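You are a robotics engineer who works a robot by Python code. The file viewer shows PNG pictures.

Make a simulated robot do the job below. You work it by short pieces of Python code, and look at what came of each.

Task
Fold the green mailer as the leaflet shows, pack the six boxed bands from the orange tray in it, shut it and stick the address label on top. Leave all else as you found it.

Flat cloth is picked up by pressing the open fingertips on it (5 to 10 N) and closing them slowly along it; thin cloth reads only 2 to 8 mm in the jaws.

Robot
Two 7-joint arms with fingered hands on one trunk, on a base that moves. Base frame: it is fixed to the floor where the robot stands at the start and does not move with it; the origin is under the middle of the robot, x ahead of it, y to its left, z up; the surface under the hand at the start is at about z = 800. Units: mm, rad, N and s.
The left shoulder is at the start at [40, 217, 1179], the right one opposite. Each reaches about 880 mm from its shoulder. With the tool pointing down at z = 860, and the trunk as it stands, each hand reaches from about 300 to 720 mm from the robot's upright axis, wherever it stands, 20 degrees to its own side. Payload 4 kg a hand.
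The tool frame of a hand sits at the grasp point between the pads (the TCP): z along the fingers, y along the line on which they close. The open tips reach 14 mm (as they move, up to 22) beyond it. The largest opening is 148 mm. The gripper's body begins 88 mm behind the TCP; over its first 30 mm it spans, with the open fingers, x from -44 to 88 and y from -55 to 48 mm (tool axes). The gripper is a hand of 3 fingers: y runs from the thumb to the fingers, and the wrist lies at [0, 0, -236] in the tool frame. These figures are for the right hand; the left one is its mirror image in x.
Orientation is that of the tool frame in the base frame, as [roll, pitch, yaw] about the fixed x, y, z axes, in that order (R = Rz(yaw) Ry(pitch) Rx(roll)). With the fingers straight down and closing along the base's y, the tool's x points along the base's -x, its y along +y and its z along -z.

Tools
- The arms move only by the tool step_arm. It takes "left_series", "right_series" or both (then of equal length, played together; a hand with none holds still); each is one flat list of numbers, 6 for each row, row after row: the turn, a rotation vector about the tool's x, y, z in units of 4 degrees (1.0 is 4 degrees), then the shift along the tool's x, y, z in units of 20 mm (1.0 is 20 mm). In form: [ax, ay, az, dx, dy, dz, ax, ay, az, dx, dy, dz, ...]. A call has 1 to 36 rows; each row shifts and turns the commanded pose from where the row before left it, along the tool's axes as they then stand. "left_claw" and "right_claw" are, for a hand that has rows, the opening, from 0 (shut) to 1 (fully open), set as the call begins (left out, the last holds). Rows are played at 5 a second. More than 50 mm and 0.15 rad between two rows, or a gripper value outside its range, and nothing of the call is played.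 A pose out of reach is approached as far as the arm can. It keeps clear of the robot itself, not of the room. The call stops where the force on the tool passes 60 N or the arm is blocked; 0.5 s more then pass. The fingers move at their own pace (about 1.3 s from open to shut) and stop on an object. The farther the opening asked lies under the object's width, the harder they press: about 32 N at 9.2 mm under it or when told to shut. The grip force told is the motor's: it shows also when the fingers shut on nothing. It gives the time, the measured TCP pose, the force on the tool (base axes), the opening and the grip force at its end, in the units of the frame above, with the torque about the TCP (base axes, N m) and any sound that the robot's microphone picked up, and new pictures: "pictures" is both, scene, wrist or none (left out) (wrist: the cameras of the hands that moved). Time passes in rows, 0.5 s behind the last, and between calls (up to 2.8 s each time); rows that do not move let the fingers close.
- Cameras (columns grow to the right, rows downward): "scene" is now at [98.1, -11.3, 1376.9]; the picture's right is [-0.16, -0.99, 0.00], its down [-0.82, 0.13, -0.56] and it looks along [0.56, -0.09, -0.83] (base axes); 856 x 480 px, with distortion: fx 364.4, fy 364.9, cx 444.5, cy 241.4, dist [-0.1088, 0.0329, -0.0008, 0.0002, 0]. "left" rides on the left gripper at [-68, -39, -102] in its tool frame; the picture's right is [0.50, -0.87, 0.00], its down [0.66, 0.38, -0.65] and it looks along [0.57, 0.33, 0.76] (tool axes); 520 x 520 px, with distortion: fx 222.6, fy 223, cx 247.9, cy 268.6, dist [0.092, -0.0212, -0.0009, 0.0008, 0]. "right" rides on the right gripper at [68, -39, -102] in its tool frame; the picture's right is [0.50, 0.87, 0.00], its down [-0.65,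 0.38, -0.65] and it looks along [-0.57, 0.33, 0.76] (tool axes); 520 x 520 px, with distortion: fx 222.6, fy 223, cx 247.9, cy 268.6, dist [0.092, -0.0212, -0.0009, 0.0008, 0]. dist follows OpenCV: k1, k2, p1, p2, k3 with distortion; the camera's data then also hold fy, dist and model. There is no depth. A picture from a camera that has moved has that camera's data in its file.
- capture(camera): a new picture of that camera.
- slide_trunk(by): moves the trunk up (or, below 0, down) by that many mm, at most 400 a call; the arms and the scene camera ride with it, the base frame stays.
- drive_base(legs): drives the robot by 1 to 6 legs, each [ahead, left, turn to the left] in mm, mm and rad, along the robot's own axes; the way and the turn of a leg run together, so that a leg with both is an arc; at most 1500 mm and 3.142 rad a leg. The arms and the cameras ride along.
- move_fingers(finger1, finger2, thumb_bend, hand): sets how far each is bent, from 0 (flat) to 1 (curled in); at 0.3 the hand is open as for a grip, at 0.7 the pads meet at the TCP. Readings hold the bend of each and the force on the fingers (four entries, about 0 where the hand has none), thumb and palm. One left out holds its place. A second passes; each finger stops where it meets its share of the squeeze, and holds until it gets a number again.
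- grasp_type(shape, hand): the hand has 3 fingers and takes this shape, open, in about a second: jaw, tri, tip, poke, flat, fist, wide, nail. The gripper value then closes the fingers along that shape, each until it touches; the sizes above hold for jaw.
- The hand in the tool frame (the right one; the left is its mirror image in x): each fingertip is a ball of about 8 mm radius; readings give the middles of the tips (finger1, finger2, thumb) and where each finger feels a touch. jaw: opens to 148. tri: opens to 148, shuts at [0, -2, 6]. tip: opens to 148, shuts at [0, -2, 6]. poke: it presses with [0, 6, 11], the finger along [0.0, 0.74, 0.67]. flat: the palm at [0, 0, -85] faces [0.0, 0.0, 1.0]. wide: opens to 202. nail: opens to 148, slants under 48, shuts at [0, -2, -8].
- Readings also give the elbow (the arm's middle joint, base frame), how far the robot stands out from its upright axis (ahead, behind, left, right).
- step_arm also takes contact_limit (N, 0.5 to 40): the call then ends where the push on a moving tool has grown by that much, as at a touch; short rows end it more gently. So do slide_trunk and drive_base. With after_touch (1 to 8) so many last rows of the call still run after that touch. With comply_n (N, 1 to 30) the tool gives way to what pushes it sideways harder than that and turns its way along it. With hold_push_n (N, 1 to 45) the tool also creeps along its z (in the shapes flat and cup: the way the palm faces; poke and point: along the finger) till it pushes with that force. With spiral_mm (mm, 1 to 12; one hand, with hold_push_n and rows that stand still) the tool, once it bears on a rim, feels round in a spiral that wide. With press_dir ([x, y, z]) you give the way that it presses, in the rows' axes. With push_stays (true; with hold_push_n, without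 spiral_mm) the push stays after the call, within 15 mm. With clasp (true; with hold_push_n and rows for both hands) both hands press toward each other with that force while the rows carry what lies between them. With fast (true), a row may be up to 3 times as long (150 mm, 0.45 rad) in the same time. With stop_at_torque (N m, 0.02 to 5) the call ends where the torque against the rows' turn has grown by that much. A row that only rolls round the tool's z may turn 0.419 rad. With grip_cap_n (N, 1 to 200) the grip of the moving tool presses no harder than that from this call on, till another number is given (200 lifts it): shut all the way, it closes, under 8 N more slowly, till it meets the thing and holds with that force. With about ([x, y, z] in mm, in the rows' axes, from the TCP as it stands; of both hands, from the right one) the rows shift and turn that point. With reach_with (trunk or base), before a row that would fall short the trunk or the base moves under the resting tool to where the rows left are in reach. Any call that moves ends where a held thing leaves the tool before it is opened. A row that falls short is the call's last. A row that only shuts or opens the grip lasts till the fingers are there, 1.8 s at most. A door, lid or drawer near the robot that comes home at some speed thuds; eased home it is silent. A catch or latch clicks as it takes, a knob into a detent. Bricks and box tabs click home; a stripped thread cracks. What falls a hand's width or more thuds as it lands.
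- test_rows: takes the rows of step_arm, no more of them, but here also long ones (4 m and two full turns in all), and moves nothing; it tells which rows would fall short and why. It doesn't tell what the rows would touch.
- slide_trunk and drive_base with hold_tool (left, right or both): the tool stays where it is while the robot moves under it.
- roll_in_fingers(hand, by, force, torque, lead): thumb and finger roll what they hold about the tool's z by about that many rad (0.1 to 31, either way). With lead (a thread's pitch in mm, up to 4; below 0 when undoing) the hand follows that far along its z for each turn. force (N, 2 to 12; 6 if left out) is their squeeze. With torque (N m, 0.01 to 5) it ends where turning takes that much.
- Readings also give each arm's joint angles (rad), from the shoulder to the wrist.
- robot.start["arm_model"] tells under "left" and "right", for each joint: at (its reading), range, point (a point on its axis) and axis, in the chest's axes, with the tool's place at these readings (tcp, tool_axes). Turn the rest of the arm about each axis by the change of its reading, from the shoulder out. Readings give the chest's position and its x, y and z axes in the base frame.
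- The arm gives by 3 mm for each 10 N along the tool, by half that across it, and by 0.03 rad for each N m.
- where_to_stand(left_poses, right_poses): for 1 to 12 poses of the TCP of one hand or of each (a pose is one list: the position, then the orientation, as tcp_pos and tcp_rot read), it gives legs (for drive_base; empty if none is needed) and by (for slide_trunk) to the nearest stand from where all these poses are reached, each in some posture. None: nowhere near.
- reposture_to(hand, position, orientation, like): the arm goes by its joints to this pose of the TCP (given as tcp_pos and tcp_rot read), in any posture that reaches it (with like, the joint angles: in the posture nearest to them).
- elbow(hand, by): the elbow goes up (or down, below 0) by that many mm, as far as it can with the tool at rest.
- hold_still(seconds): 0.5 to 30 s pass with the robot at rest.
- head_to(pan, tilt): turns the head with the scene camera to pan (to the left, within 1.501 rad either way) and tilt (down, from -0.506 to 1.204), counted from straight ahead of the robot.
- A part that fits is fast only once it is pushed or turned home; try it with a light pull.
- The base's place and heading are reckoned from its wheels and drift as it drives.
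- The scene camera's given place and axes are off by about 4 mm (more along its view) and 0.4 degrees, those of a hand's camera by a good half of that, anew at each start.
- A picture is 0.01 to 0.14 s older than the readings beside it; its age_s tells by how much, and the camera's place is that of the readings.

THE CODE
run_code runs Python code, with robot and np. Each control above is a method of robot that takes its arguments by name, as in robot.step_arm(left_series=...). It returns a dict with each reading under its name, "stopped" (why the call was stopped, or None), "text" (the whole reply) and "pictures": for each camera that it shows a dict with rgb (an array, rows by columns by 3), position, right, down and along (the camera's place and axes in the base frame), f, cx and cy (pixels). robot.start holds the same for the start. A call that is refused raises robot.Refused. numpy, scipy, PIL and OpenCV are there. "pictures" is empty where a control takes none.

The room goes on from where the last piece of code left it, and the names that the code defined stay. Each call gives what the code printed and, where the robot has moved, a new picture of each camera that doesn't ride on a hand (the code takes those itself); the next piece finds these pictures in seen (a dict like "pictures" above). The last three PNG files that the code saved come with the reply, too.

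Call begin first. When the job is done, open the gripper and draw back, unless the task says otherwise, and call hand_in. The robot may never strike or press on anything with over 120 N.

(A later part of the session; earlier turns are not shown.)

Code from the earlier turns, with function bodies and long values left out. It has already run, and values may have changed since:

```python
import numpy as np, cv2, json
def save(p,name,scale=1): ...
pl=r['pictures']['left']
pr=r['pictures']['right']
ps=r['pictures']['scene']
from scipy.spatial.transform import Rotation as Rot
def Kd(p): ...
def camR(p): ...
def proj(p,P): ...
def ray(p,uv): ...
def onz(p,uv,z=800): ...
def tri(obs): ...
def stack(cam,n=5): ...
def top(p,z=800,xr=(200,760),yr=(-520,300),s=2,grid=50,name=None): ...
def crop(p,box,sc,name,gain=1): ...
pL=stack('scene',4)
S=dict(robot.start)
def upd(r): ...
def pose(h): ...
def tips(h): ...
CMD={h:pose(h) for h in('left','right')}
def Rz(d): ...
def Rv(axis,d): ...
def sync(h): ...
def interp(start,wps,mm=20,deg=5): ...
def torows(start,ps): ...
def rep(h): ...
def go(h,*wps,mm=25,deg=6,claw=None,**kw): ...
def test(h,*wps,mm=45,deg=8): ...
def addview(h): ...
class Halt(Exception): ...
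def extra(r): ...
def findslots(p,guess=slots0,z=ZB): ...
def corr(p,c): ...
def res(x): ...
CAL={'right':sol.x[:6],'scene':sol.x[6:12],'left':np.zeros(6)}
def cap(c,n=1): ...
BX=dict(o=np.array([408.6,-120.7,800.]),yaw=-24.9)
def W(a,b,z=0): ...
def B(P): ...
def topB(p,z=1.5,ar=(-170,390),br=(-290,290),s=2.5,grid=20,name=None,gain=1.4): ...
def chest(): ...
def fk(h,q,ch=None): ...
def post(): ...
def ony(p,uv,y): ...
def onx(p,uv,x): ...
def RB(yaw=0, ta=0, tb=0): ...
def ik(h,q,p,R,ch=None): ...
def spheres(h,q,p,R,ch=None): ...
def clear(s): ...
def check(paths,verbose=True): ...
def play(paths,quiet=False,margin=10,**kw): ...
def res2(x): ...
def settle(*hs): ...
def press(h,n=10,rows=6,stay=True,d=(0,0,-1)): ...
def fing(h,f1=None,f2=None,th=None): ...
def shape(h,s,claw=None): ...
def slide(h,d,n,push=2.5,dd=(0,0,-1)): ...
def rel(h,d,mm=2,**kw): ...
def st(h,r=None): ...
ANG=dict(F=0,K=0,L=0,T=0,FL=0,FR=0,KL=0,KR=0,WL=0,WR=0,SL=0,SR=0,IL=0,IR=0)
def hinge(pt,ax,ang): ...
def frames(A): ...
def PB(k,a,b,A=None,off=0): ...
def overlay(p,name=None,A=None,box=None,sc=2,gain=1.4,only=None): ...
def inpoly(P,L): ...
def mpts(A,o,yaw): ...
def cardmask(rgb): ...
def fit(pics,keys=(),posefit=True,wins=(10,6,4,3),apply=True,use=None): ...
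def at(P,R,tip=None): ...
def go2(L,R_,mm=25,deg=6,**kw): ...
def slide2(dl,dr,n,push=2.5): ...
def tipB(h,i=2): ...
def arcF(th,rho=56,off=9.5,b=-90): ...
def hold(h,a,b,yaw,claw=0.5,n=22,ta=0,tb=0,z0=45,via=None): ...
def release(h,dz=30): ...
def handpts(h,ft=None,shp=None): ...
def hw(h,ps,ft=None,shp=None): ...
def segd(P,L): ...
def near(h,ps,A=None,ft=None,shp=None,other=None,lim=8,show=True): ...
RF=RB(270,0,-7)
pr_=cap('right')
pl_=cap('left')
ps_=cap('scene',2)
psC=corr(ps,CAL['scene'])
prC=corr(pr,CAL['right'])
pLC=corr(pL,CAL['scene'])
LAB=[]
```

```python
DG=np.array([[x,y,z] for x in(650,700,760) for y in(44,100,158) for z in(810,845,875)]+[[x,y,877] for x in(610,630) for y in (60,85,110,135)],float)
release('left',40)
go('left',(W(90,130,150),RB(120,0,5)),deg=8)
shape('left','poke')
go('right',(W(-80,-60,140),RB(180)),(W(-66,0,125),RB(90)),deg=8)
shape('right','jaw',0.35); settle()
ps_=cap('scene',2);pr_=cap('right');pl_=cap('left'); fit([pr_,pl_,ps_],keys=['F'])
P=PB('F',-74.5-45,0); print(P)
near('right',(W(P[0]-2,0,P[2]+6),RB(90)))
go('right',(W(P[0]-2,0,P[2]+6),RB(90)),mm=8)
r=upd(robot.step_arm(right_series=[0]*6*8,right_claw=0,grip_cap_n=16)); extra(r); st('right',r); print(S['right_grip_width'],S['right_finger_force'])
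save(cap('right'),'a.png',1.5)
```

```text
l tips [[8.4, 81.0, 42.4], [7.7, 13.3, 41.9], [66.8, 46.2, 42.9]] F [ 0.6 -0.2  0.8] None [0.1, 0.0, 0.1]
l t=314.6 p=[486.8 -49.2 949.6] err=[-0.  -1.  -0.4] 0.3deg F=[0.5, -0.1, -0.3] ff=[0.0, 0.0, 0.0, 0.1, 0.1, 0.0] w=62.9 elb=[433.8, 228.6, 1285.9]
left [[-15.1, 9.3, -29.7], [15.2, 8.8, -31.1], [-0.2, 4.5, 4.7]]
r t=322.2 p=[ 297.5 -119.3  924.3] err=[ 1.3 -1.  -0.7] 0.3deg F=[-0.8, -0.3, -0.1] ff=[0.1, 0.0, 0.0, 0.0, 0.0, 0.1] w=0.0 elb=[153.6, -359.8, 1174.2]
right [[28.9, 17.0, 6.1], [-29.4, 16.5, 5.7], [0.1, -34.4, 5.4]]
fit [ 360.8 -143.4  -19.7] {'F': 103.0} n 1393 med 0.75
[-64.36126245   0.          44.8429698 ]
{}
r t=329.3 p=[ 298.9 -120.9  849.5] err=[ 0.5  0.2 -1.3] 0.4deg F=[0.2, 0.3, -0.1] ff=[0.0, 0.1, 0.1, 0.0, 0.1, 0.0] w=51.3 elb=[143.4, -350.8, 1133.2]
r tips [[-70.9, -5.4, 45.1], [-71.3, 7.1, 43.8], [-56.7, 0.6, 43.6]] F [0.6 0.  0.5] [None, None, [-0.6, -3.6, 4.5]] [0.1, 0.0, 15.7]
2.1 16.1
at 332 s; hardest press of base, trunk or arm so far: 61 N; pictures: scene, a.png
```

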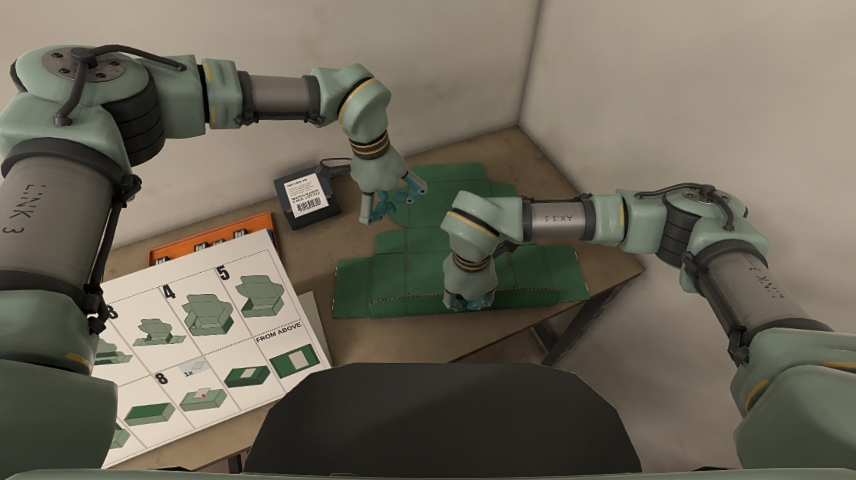

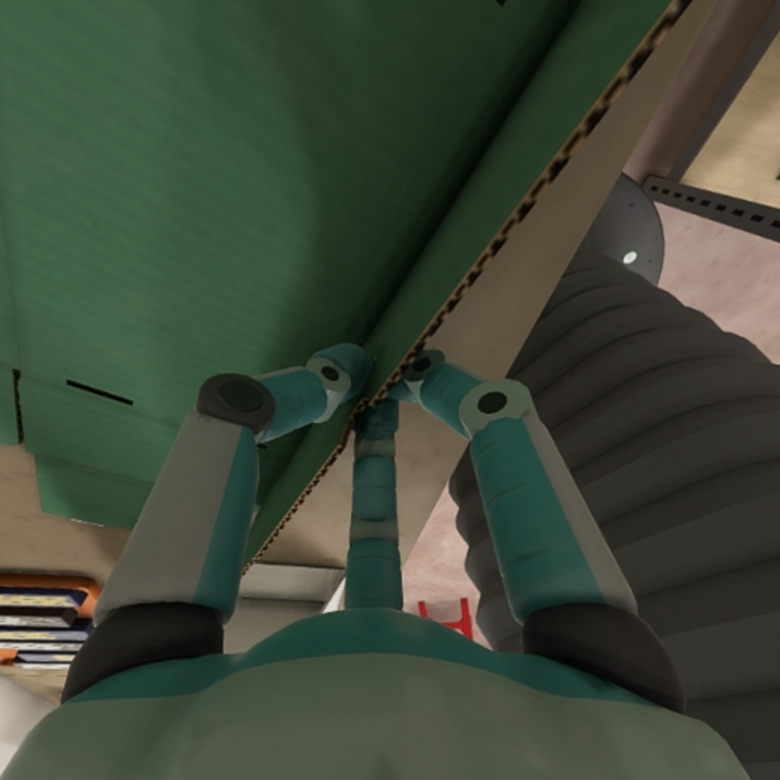

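```python
post()
def carry(h,o,yaw,dz=0,mm=8,deg=3,**kw):
    R=Rz(yaw-BX['yaw']); p=np.r_[o,800]+R@(CMD[h][0]-BX['o'])+[0,0,dz]
    r=go(h,(p,R@CMD[h][1]),mm=mm,deg=deg,**kw); BX['o']=np.r_[o,800.]; BX['yaw']=yaw; return r
rel('right',(0,0,12),mm=3)
carry('right',(328,-190),-8)
ps_=cap('scene',2); overlay(ps_,'c.png',box=(290,140,650,380),sc=4)
RK=RB(180,0,28)
wp=[at(W(215,200,70),RK),at(W(215,190,10),RK),at(W(245,148,10),RK)]
test('left',*wp); print(check({'left':interp(CMD['left'],wp)})[1]['left'].round(2))
for w in wp: near('left',w)
```

```text
left [486.9, -49.2, 949.2] elb [433.8, 228.6, 1285.9] [1.651, 0.386, -1.988, 1.466, -1.777, 1.311, 1.26]
right [298.7, -120.8, 849.5] elb [143.4, -350.8, 1133.2] [1.175, 0.36, -1.656, 1.838, -2.543, 1.756, 0.902]
[612.0, 276.0, 407.0, 375.0] [-440.0, 66.0] [-61.0, 89.8, -0.426]
r tips [[-70.1, -5.8, 58.3], [-70.4, 6.8, 57.0], [-55.8, 0.3, 56.8]] F [-0.5  0.2 -0.4] [None, None, [-0.2, -3.8, 4.6]] [0.0, 0.1, 15.7]
r t=335.8 p=[ 262.2 -180.7  863.4] err=[-0.1  0.1  0.6] 0.3deg F=[0.0, 0.0, -1.4] ff=[0.0, 0.1, 0.0, 0.0, 15.6, 0.0] w=2.5 elb=[97.5, -402.6, 1155.2]
TEST 14 every row is in reach
left fingertips at the last pose, as now bent (base frame): [[576.0, -64.0, 848.0], [608.0, -68.0, 847.0], [591.0, -76.0, 808.0]]
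  clear: {'lleaf': (1, 21), 'ldisp': (9, 18)}
[ 1.18  0.23 -1.64  0.51 -1.42  1.11  1.59]
{}
{'tT-table': -1, 'td-table': 1, 'tm-table': 4, 'body-disp': 6}
{'tT-WL': -3, 'td-WL': -1, 'tT-table': -1, 'td-table': 1, 'tm-WL': 2, 'tm-table': 4}
at 336 s; hardest press of base, trunk or arm so far: 61 N; pictures: scene, c.png
```

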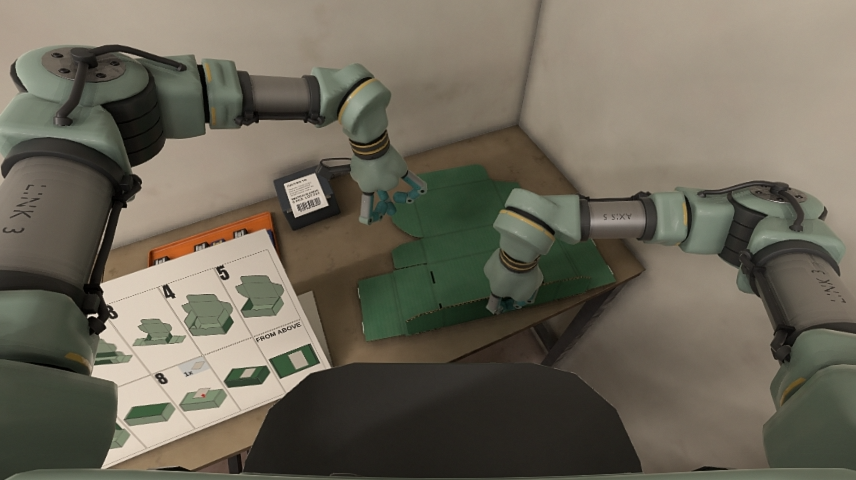

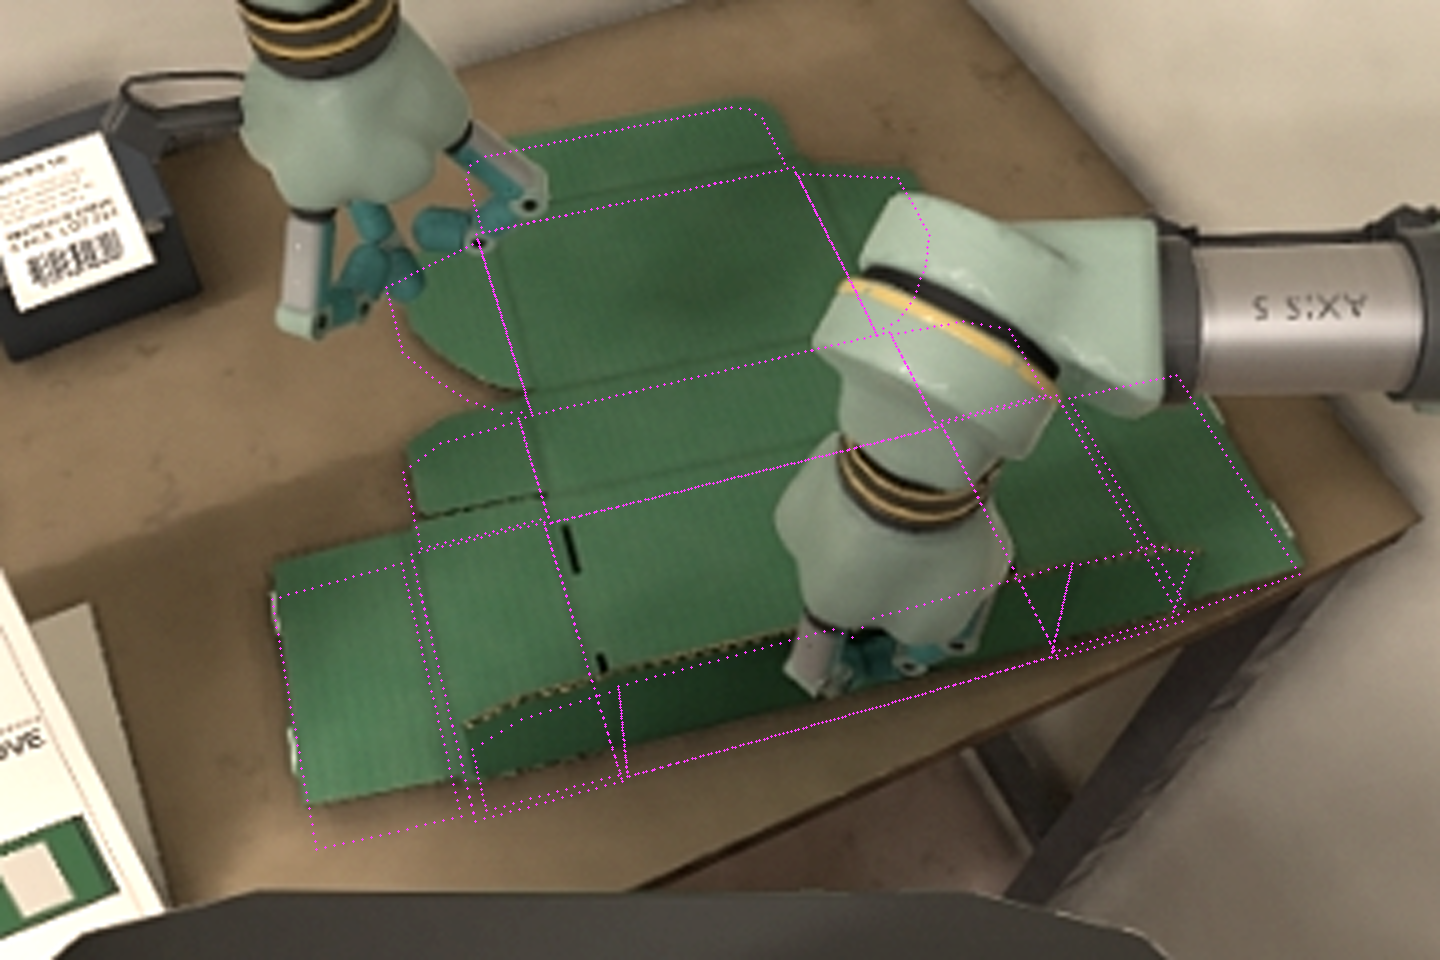

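```python
def chest_at(x,y,hd,z=None):
    c,C=chest(); x0,y0,h0=S['robot x, y, heading']; R=Rz(hd-np.degrees(h0))
    c2=np.array([x,y,0])+R@(c-[x0,y0,0]); c2[2]=c[2] if z is None else z; return c2,R@C
def sim(h,wps,ch,q0=None,start=None):
    q=np.array(S[h+'_joint angles'] if q0 is None else q0); c0=chest(); st_=start or CMD[h]
    if q0 is None:
        for t in np.linspace(0,1,8)[1:]:
            w=Rot.from_matrix(ch[1]@c0[1].T).as_rotvec(); q,e=ik(h,q,*st_,(c0[0]+(ch[0]-c0[0])*t,Rot.from_rotvec(w*t).as_matrix()@c0[1]))
    out={}
    for i,(p,R) in enumerate(interp(st_,wps,30,8)):
        q,e=ik(h,q,p,R,ch); c=clear(spheres(h,q,p,R,ch)); c['ik']=50-e*2000; c['q4']=q[3]*100
        for k,x in c.items():
            if x<out.get(k,(999,))[0]: out[k]=(round(float(x)),i)
    return {k:v for k,v in out.items() if v[0]<70},q
BX['o']=np.array([332,-198,800.]);BX['yaw']=-9.5
def arcK(th,rho=170,off=9.5,b=148):
    t=np.radians(th); return W(73.5+rho*np.cos(t)+off*np.sin(t),b,1+rho*np.sin(t)-off*np.cos(t))
RK=RB(180,0,26)
wpL=[at(W(215,200,70),RK),at(W(215,185,11),RK),at(W(245,148,11),RK)]+[at(arcK(t),RK) for t in(30,60,90,125)]
wpR=[(W(-10,0,120),RB(90)),(W(-10,0,16),RB(90)),(W(-10,0,120),RB(90)),(W(0,-215,120),RB(90)),(W(0,-215,16),RB(90))]
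print(chest()[0])
for x,y,hd,z in[(-61,90,-24.4,1268),(-50,45,-38,1268),(-50,45,-38,1320),(-50,20,-42,1290),(-50,45,-48,1290)]:
    ch=chest_at(x,y,hd,z); print((x,y,hd,z),sim('left',wpL,ch)[0],sim('right',wpR,ch)[0])
```

```text
[ -52.6   84.3 1269.5]
(-61, 90, -24.4, 1268) {'leaf': (4, 13), 'disp': (22, 12), 'table': (63, 12), 'ik': (14, 14), 'q4': (30, 14)} {'rwall': (16, 18), 'ik': (50, 22)}
(-50, 45, -38, 1268) {'leaf': (4, 27), 'disp': (22, 12), 'table': (63, 12), 'ik': (-43, 27)} {'rwall': (8, 18), 'ik': (50, 22)}
(-50, 45, -38, 1320) {'leaf': (18, 27), 'disp': (22, 12), 'table': (63, 12), 'ik': (47, 23)} {'rwall': (18, 18), 'ik': (50, 22)}
(-50, 20, -42, 1290) {'leaf': (33, 27), 'disp': (22, 12), 'table': (63, 12), 'ik': (-119, 27)} {'rwall': (4, 18), 'ik': (50, 22)}
(-50, 45, -48, 1290) {'leaf': (27, 27), 'disp': (22, 12), 'table': (63, 12), 'ik': (-115, 27)} {'rwall': (26, 22), 'ik': (50, 22)}
at 336 s; hardest press of base, trunk or arm so far: 61 N; pictures: none, as the robot has not moved
```

```python
def drive_to(x,y,hd,**kw):
    x0,y0,h0=S['robot x, y, heading']; d=Rz(-np.degrees(h0))@[x-x0,y-y0,0]
    if np.linalg.norm(d)>3:
        r=upd(robot.drive_base(legs=[[float(d[0]),float(d[1]),0]],**kw)); extra(r)
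        if r['stopped'] or 'leant' in r['text']: post(); raise Halt(r['stopped'])
    dh=np.radians(hd)-S['robot x, y, heading'][2]
    if abs(dh)>0.01:
        r=upd(robot.drive_base(legs=[[0,0,float(dh)]],**kw)); extra(r)
        if r['stopped'] or 'leant' in r['text']: post(); raise Halt(r['stopped'])
    settle(); post()
r=upd(robot.slide_trunk(by=35,hold_tool='both')); extra(r)
r=upd(robot.elbow(hand='right',by=70)); extra(r); post()
drive_to(-61,90,-38,hold_tool='both')
drive_to(-55,45,-38,hold_tool='both')
r=upd(robot.head_to(pan=0.1,tilt=0.95))
```

```text
left [487.2, -47.3, 949.5] elb [428.4, 221.6, 1300.6] [1.585, 0.37, -2.004, 1.426, -1.799, 1.253, 1.272]
right [262.8, -179.6, 863.1] elb [137.5, -385.2, 1243.6] [1.428, 0.452, -2.101, 1.92, -2.299, 1.264, 0.976]
[612.0, 276.0, 402.0, 426.0] [-475.0, 31.0] [-61.0, 89.8, -0.426]
left [488.0, -46.2, 947.9] elb [470.5, 229.8, 1306.4] [1.618, 0.712, -2.04, 1.677, -1.89, 1.222, 1.447]
right [264.1, -179.2, 863.7] elb [99.3, -360.8, 1239.5] [1.421, 0.187, -2.063, 1.717, -2.189, 1.285, 0.766]
[569.0, 276.0, 515.0, 323.0] [-476.0, 30.0] [-58.9, 87.9, -0.655]
left [488.0, -46.0, 949.8] elb [475.7, 229.6, 1310.4] [1.635, 0.824, -2.065, 1.789, -1.936, 1.215, 1.459]
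right [263.0, -179.0, 863.0] elb [119.3, -378.6, 1232.3] [1.401, 0.112, -2.056, 1.752, -2.236, 1.323, 0.871]
[540.0, 276.0, 547.0, 295.0] [-476.0, 30.0] [-53.5, 39.8, -0.658]
at 345 s; hardest press of base, trunk or arm so far: 61 N; pictures: scene
```

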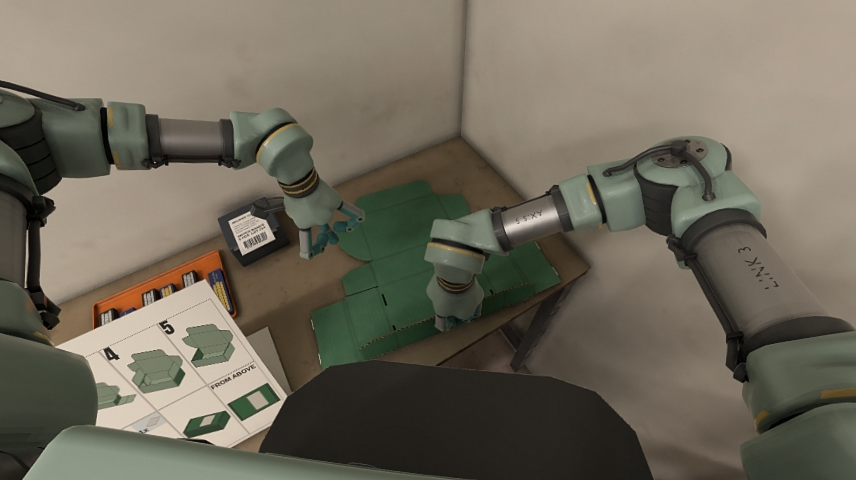

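```python
ANG['P']=0;ANG['Q']=0
_frames=frames
def frames(A):
    M=_frames(A); G=hinge([351,0,0],[0,1,0],A['P'])@hinge([0,0,0],[1,0,0],A['Q'])
    return {k:G@v for k,v in M.items()}
go('right',CMD['right'][0]+Rz(BX['yaw'])@[8,0,50],CMD['right'][0]+Rz(BX['yaw'])@[22,0,105],mm=6); st('right')
RK=RB(180,0,26)
go('left',at(W(205,205,120),RB(160,0,15)),at(W(205,205,70),RK),deg=6)
ANG['P']=15
ps_=cap('scene',2);pr_=cap('right');pl_=cap('left'); fit([pr_,pl_,ps_],keys=['F','P','K','L','Q'],wins=(14,10,6,4,3))
overlay(ps_,'c.png',box=(280,130,640,380),sc=4); overlay(pl_,'a.png',sc=2)
print([PB('WL',a,166).round(1) for a in(209,260)])
```

```text
r t=349.0 p=[ 285.6 -182.4  968.6] err=[0.9 0.2 0.6] 0.1deg F=[0.5, 0.2, -0.5] ff=[0.0, 0.1, 0.1, 0.1, 16.0, 0.1] w=2.2 elb=[124.8, -389.2, 1305.3]
r tips [[-53.0, 1.8, 164.2], [-53.1, 12.4, 163.7], [-38.9, 8.2, 162.6]] F [ 0.5  0.3 -0.5]  [0.0, 0.1, 16.0]
l t=352.9 p=[568.5 -27.2 874.5] err=[-0.3 -2.   0.9] 0.2deg F=[0.0, 0.0, 1.2] ff=[0.0, 0.0, 0.0, 0.1, 0.1, 0.1] w=0.1 elb=[452.6, 286.9, 1218.8]
fit [ 340.2 -190.6   -9.5] {'F': 89.9, 'P': 15.9, 'K': 3.5, 'L': -3.4, 'Q': -0.1} n 1006 med 0.47
[array([215.7, 166. ,  43.7]), array([264.7, 166. ,  29.8])]
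at 353 s; hardest press of base, trunk or arm so far: 61 N; pictures: scene, c.png, a.png
```

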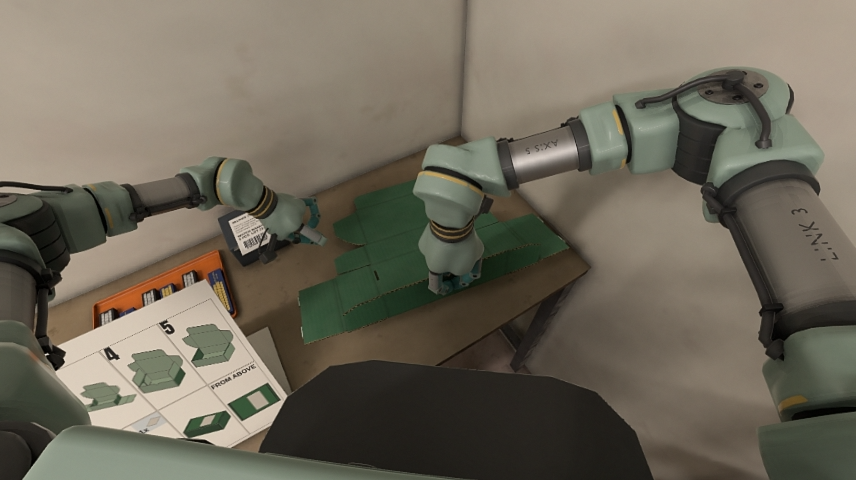

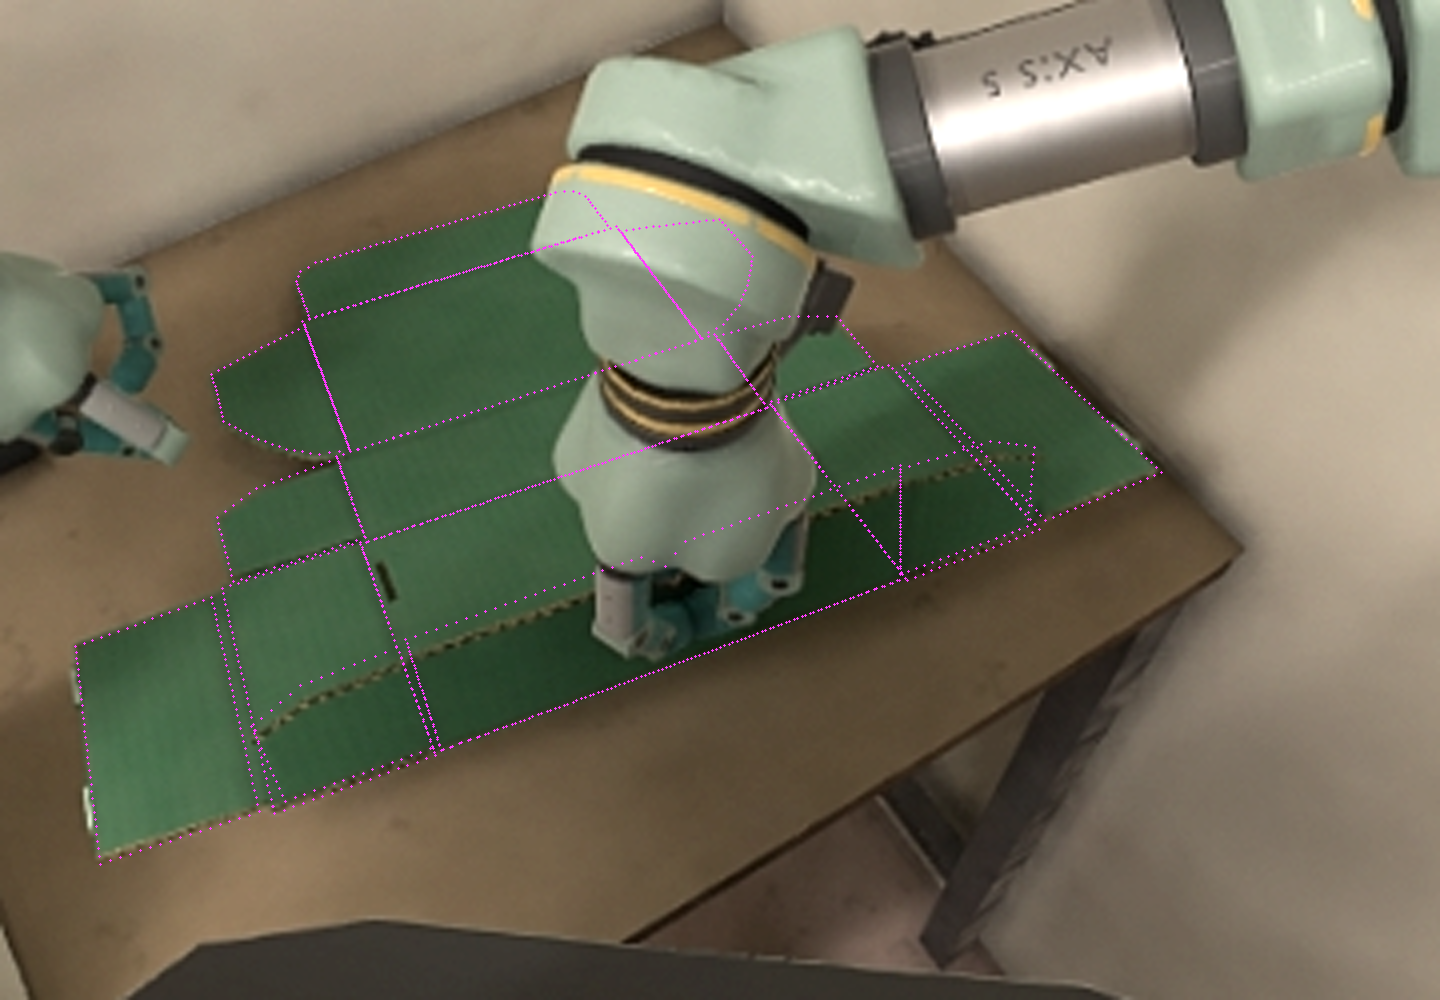

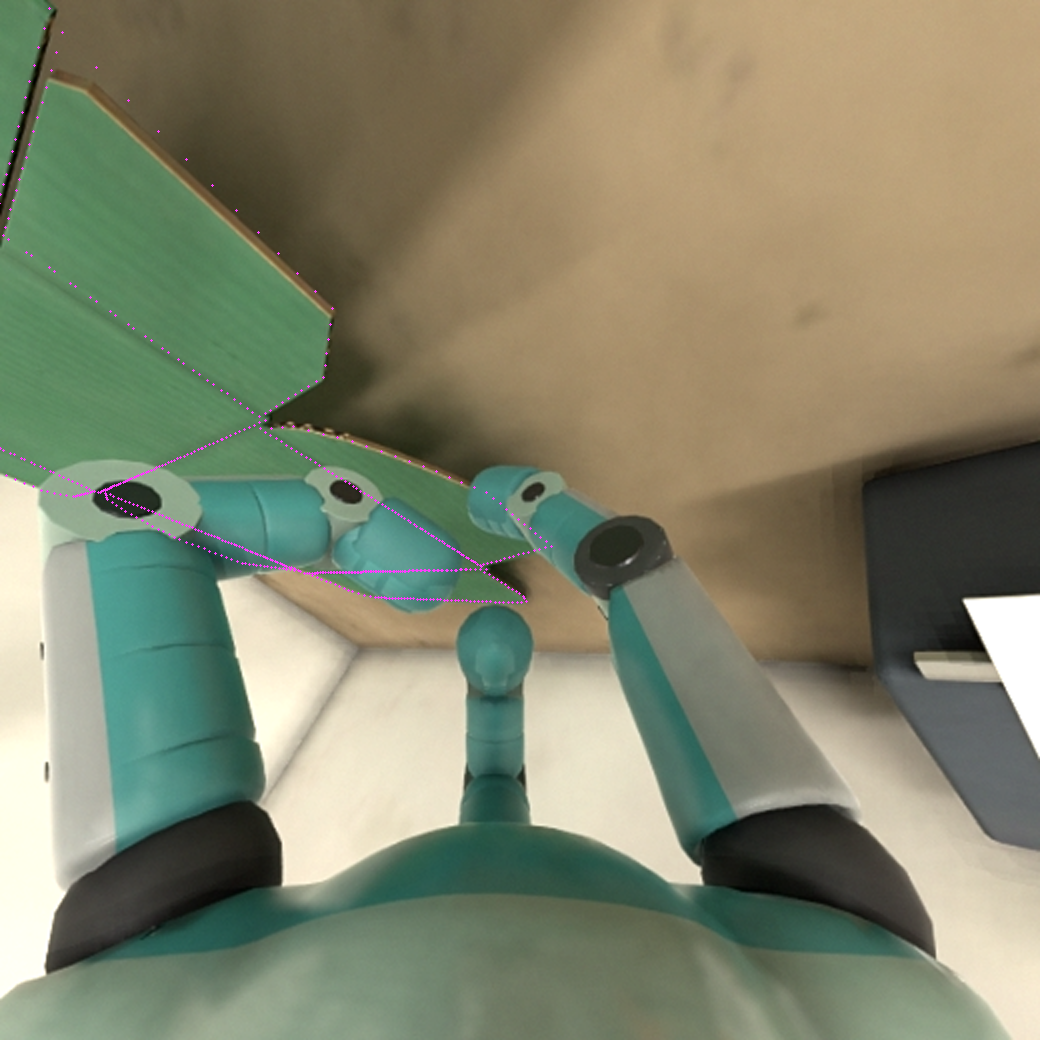

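```python
ANG['F']=85
RK=RB(180,0,26)
for z in(18,22,25): near('left',at(W(245,146,z),RK))
go('left',at(W(240,184,40),RK),at(W(245,182,22),RK),mm=8)
r=go('left',at(W(245,146,22),RK),mm=5); st('left',r)
pl_=cap('left'); overlay(pl_,'a.png',sc=2)
go('right',CMD['right'][0]+Rz(BX['yaw'])@[-8,0,-35],mm=6)
r=go('left',at(W(245,146,14),RK),mm=5); st('left',r)
r=go('right',CMD['right'][0]+Rz(BX['yaw'])@[-18,0,-72],mm=6); st('right',r);st('left',r)
pl_=cap('left'); save(pl_,'b.png',2)
```

```text
{'1m-WL': -5, '1d-WL': -2, 'tm-WL': 1, '1T-WL': 6, 'td-WL': 6, 'tT-table': 7}
{'tm-WL': -2, '1m-WL': -1, 'td-WL': 2, '1d-WL': 2, 'tT-WL': 6}
{'tm-WL': -4, 'td-WL': -1, '1m-WL': 2, 'tT-WL': 3, '1d-WL': 5}
  clear: {'ldisp': (21, 9)}
l t=355.3 p=[611.5 -51.6 827.8] err=[-1.1 -4.6  2.2] 0.2deg F=[0.6, -0.1, 0.2] ff=[0.1, 0.0, 0.1, 0.1, 0.0, 0.0] w=0.1 elb=[451.9, 222.2, 1183.4]
  clear: {'ldisp': (24, 0)}
l t=357.5 p=[607.8 -86.3 826.4] err=[ 1.1 -3.8  0.8] 0.2deg F=[-0.4, 0.7, 0.0] ff=[0.0, 0.0, 0.1, 0.0, 0.2, 0.1] w=0.1 elb=[450.7, 193.9, 1175.5]
l tips [[231.0, 152.4, 60.7], [263.1, 153.5, 60.1], [246.8, 143.8, 20.5]] F [-0.5  0.6  0. ] None [0.0, 0.0, 0.2]
r t=359.2 p=[ 279.5 -180.3  934.4] err=[2.7 1.  1.4] 0.2deg F=[0.1, -0.1, -0.3] ff=[0.0, 0.0, 0.0, 0.0, 15.7, 0.0] w=2.2 elb=[125.5, -386.2, 1278.8]
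l t=359.9 p=[607.7 -85.5 819.5] err=[ 1.  -3.   1.9] 0.2deg F=[0.1, 0.1, 1.0] ff=[0.1, 0.0, 0.0, 0.0, 0.2, 0.1] w=0.1 elb=[451.6, 193.1, 1168.1]
l tips [[230.7, 153.2, 53.8], [262.8, 154.3, 53.2], [246.6, 144.6, 13.6]] F [0.1 0.1 1. ] None [0.1, 0.0, 0.2]
r t=362.8 p=[ 258.9 -178.2  861.7] err=[-0.2  0.2  0.7] 0.2deg F=[-0.4, 0.1, -0.2] ff=[0.0, 0.0, 0.0, 0.1, 15.6, 0.0] w=2.3 elb=[118.6, -382.8, 1229.4]
r tips [[-86.9, -7.0, 57.3], [-86.5, 3.4, 57.2], [-72.9, -0.6, 55.7]] F [-0.4  0.  -0.2] [None, None, [0.6, -3.8, 5.3]] [0.0, 0.0, 15.6]
l tips [[230.4, 152.5, 51.9], [262.5, 153.5, 51.3], [246.3, 143.9, 11.7]] F [-0.7 -0.4 -0.3] [None, None, [-0.7, -5.2, -9.4]] [0.1, 0.0, 0.4]
at 363 s; hardest press of base, trunk or arm so far: 61 N; pictures: scene, a.png, b.png
```

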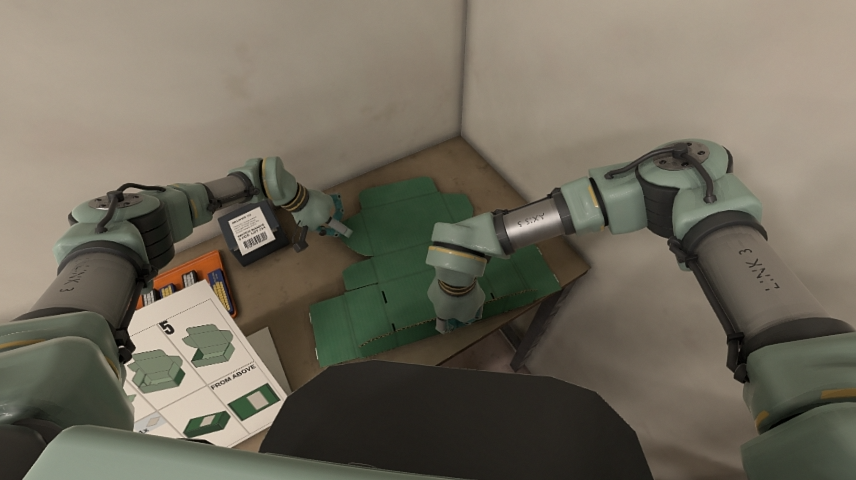

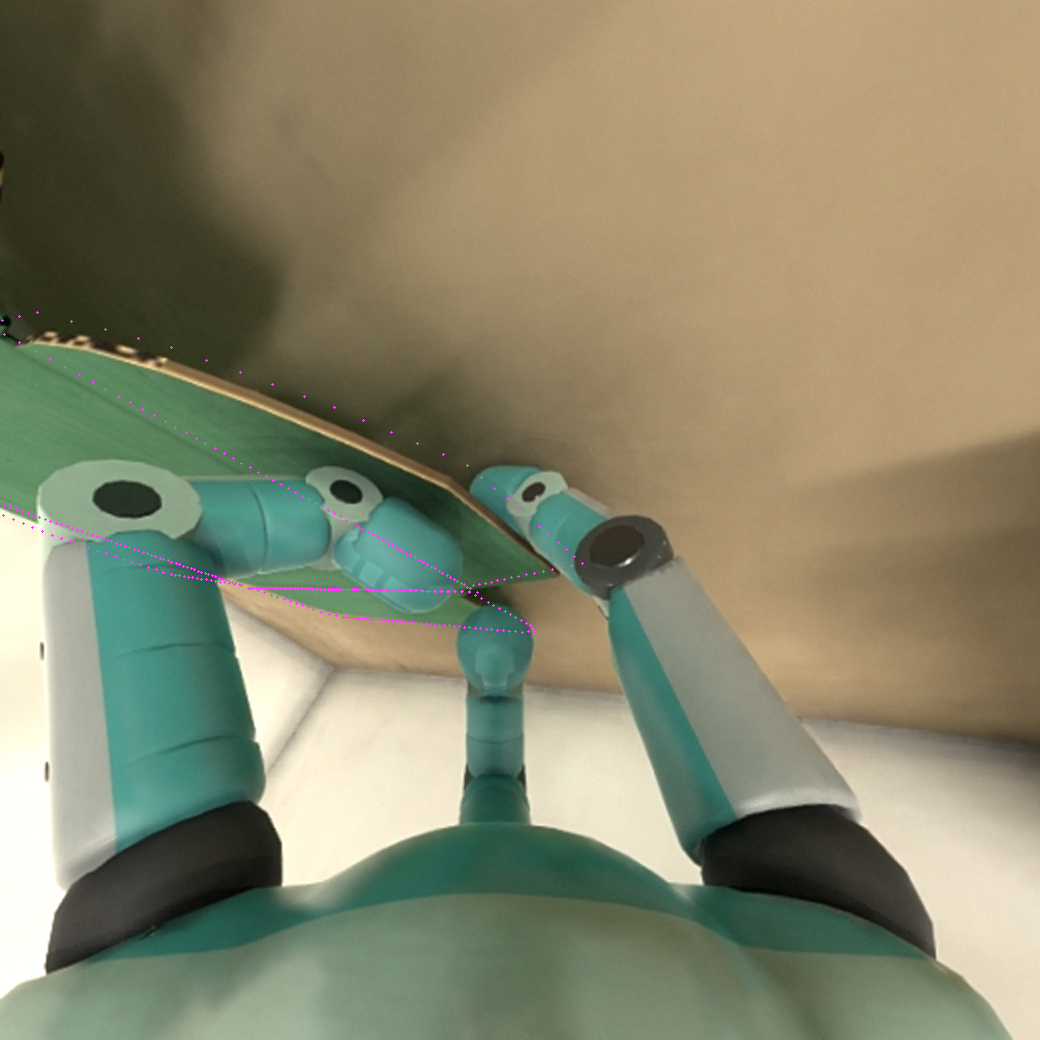

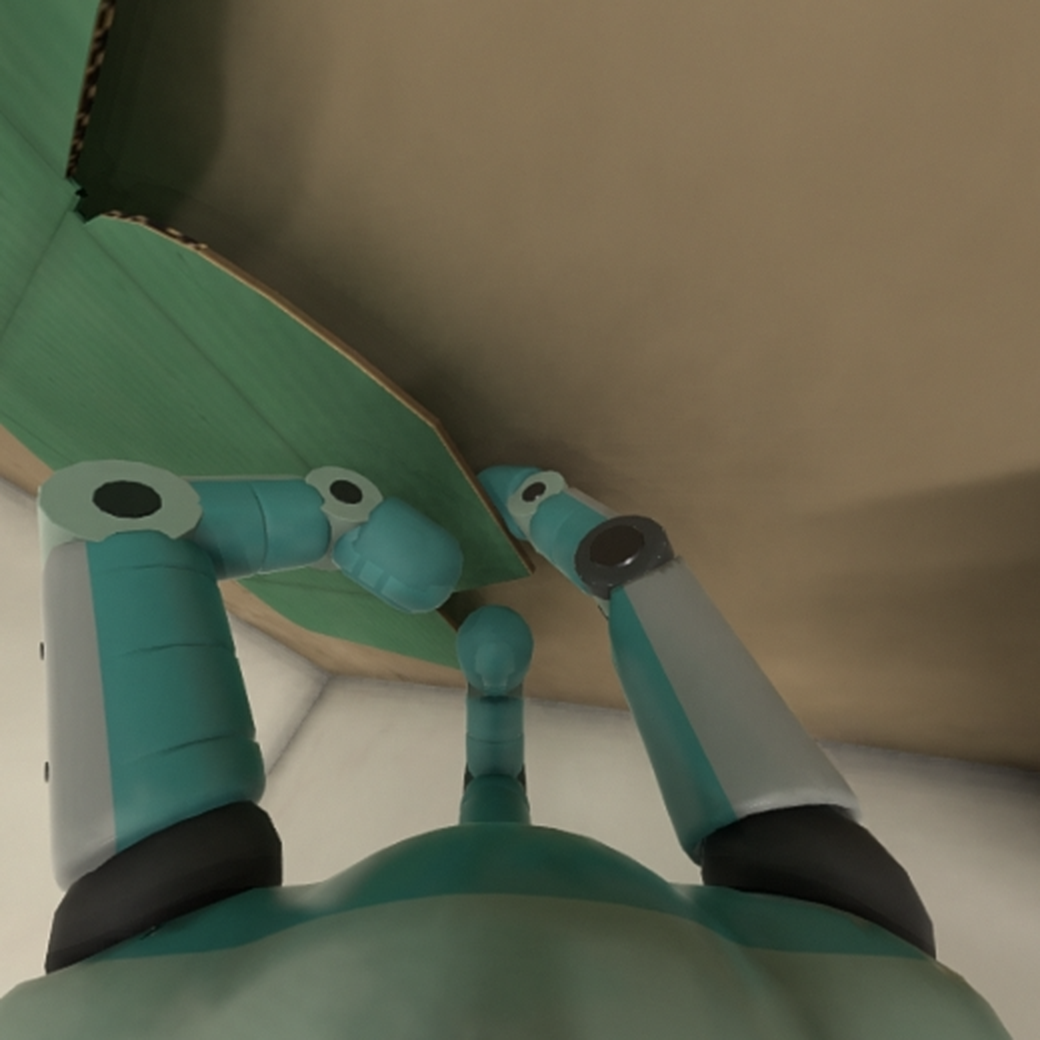

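```python
r=go('right',CMD['right'][0]+Rz(BX['yaw'])@[0,0,-10],mm=2,contact_limit=3); st('right',r)
r=upd(robot.step_arm(right_series=[0]*6*6,right_claw=0.35)); extra(r)
rel('right',(0,0,65),mm=10)
ANG.update(P=0,Q=0,K=5,L=0,F=100)
ps_=cap('scene',2);pr_=cap('right');pl_=cap('left'); fit([pr_,pl_,ps_],keys=['F','K','L','Q','WL'],wins=(14,10,6,4,3))
overlay(ps_,'c.png',box=(280,130,640,380),sc=4); st('left')
```

```text
r t=364.9 p=[ 260.8 -179.9  852.1] err=[ 1.7 -1.5  1.1] 0.2deg F=[0.4, 0.3, -0.3] ff=[0.1, 0.0, 0.1, 0.0, 15.8, 0.0] w=2.3 elb=[120.1, -381.3, 1218.9]
r tips [[-84.8, -8.4, 47.7], [-84.3, 3.6, 46.7], [-70.7, -2.0, 46.1]] F [ 0.3  0.4 -0.3] [None, None, [-0.1, -4.1, 5.3]] [0.1, 0.0, 15.8]
r tips [[-97.0, -31.9, 111.1], [-98.8, 26.6, 112.2], [-46.5, -1.1, 111.2]] F [ 0.7  0.8 -0.4] None [0.0, 0.0, 0.0]
fit [ 332.7 -194.5  -11.6] {'F': 100.5, 'K': 0.4, 'L': 7.9, 'Q': 1.5, 'WL': 12.7} n 1068 med 0.51
l tips [[231.3, 166.3, 51.9], [263.4, 168.5, 51.3], [247.5, 158.3, 11.7]] F [ 0.1  0.2 -0.3]  [0.1, 0.1, 0.4]
at 369 s; hardest press of base, trunk or arm so far: 61 N; pictures: scene, c.png
```

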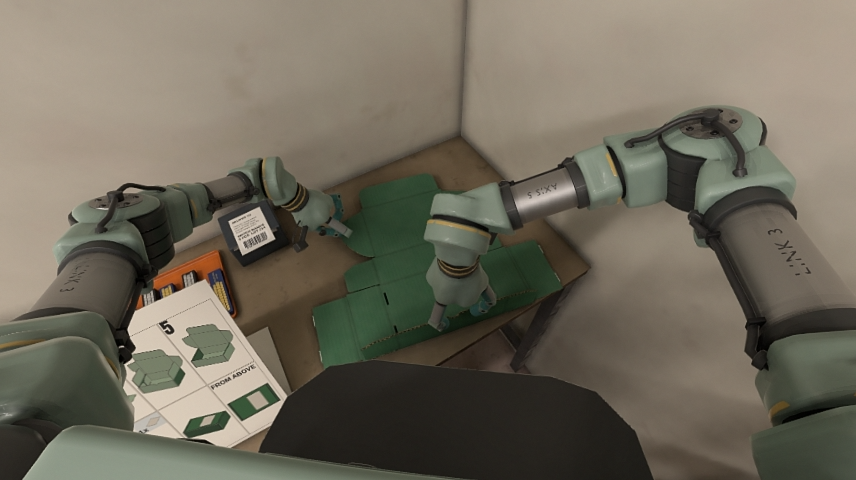

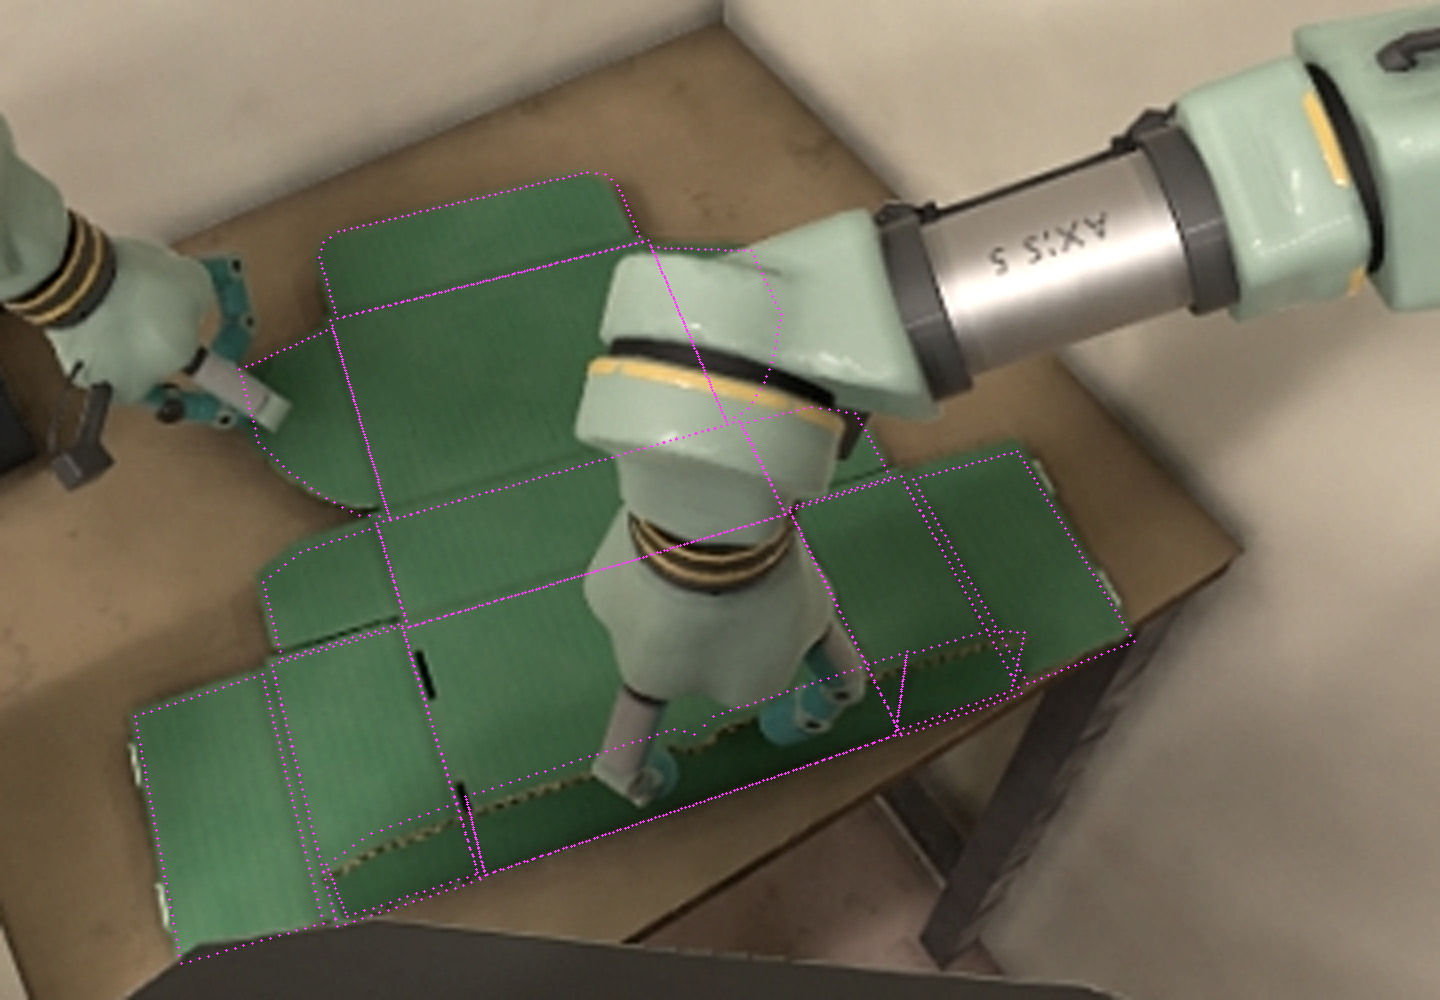

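```python
ANG.update(F=92,Q=0,K=4,L=3,WL=3)
go('right',(W(-5,10,110),RB(90)),claw=0.55)
hold('right',-5,10,90,claw=0.55,n=22)
ps_=cap('scene',2);pr_=cap('right');pl_=cap('left'); fit([pr_,pl_,ps_],keys=['K','L','WL'],wins=(10,6,4,3))
sync('left'); RK=CMD['left'][1]
def RKt(t): return RB(180,0,np.interp(t,[0,30,90],[26,24,14]))
for t in(10,30,50,70,90): print(t,end=' ');near('left',at(arcK(t,168,b=140),RKt(t)),{'K':t-8,'L':10,'WL':12})
wp=[at(W(243,142,13),RK)]+[at(arcK(t,168,b=140),RKt(t)) for t in(10,30,50,70,90)]
test('left',*wp);check({'left':interp(CMD['left'],wp)})
```

```text
r t=370.5 p=[ 331.2 -184.9  910.5] err=[ 1.4 -1.2  0.5] 0.2deg F=[0.5, 0.3, 1.1] ff=[0.0, 0.0, 0.0, 0.0, 0.0, 0.0] w=80.9 elb=[139.1, -361.6, 1257.1]
  >> stopped in row 7 (right hand): the force on the tool changed by as much as was asked; the commanded pose now lies on the row's line, as far along as the tool got
r t=377.1 p=[ 332.2 -184.5  817.2] err=[ 0.6  0.6 -0.9] 0.5deg F=[-1.8, -1.1, 23.4] ff=[11.6, 11.6, 0.1, 0.0, 0.0, 0.1] w=81.2 elb=[139.1, -335.6, 1192.2]
r tips [[-25.8, -32.9, 11.7], [-26.8, 51.2, 12.2], [46.2, 9.9, 10.6]] F [-1.5 -1.4 23.4] [[45.0, 23.1, 14.6], [-43.7, 23.4, 15.0], None] [11.6, 11.6, 0.0]
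fit [ 333.6 -193.4  -11.6] {'K': 6.5, 'L': 0.9, 'WL': 8.0} n 905 med 0.4
10 {'tm-WL': -3, 'td-WL': 2, 'tT-WL': 4, '2m-WL': 8}
30 {'tm-WL': -3, 'td-WL': 2, 'tT-WL': 3, '2d-WL': 5, '2m-WL': 5, '2T-WL': 6}
50 {'tm-WL': -2, 'td-WL': 2, 'tT-WL': 3, '2d-WL': 6, '2T-WL': 6}
70 {'tm-WL': 1, 'tT-WL': 2, 'td-WL': 2}
90 {'tT-WL': 1, 'td-WL': 2, '1d-WL': 4, '1T-WL': 5, 'tm-WL': 5}
TEST 10 every row is in reach
left fingertips at the last pose, as now bent (base frame): [[429.0, -68.0, 1008.0], [460.0, -74.0, 1008.0], [445.0, -71.0, 967.0]]
at 377 s; hardest press of base, trunk or arm so far: 61 N; pictures: scene
```

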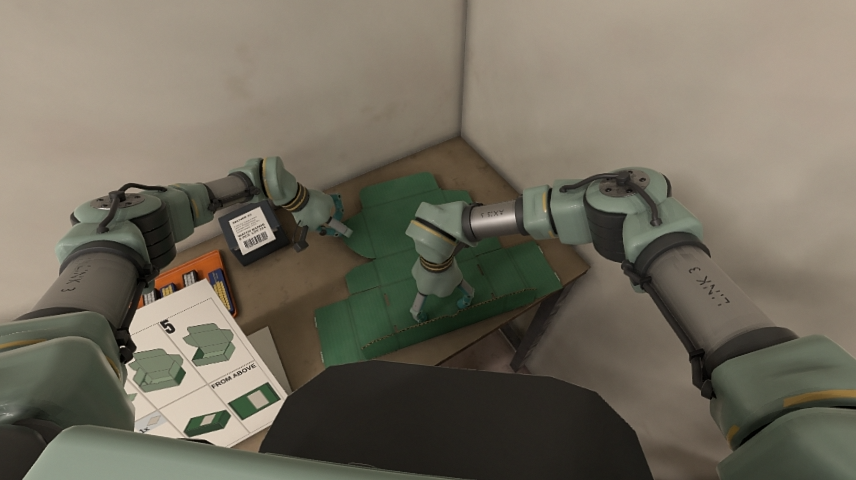

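```python
def look(keys=(),box=(280,110,640,380),wins=(14,10,6,4,3),cams=('left','right','scene'),show=('scene',),posefit=True,use=None):
    global PIC
    PIC={c:cap(c,2 if c=='scene' else 1) for c in cams}
    if keys is not None: fit(list(PIC.values()),keys=list(keys),wins=wins,posefit=posefit,use=use)
    for c in show: overlay(PIC[c],c+'_o.png',**(dict(box=box,sc=3.3) if c=='scene' else dict(sc=1.8)))
r=go('left',at(W(243,143,14),RK),mm=4,quiet=True); st('left',r)
for t in(12,22,34,50):
    r=go('left',at(arcK(t-5,168,b=141),RKt(t)),at(arcK(t,168,b=141),RKt(t)),mm=7,quiet=True); st('left',r)
    if np.linalg.norm(S['left_ft_force'])>8: raise Halt('force')
ANG.update(K=38,L=14,WL=14)
look(['K','L','WL'],show=('scene','left'))
```

```text
l tips [[226.7, 153.4, 51.7], [258.8, 155.7, 51.1], [242.9, 147.0, 11.5]] F [-0.2  2.6 -0.7] [None, None, [-0.9, -12.8, -15.4]] [0.1, 0.0, 2.1]
l tips [[224.4, 150.8, 65.5], [256.5, 151.9, 65.0], [240.6, 143.1, 25.1]] F [ 0.1  1.2 -1.2] [None, None, [-1.5, -13.4, -18.5]] [0.0, 0.1, 2.1]
l tips [[216.4, 150.3, 92.9], [248.5, 151.5, 92.3], [232.5, 143.1, 52.4]] F [-0.3 -0.8 -2.1] [None, None, [-2.7, -11.6, -17.2]] [0.0, 0.0, 1.8]
l tips [[204.0, 148.5, 125.3], [236.0, 149.7, 124.7], [220.0, 142.3, 84.6]] F [-0.   0.1 -2.9] [None, None, [-3.5, 4.1, 2.0]] [0.0, 0.0, 2.1]
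l tips [[173.8, 147.4, 163.0], [205.9, 148.7, 162.4], [189.7, 143.1, 122.0]] F [ 0.8  0.1 -2.3] [None, None, [-4.3, 2.5, 2.9]] [0.1, 0.0, 2.2]
fit [ 334.2 -194.   -11.7] {'K': 40.3, 'L': 8.0, 'WL': 23.7} n 975 med 0.47
at 385 s; hardest press of base, trunk or arm so far: 61 N; pictures: scene, scene_o.png, left_o.png
```

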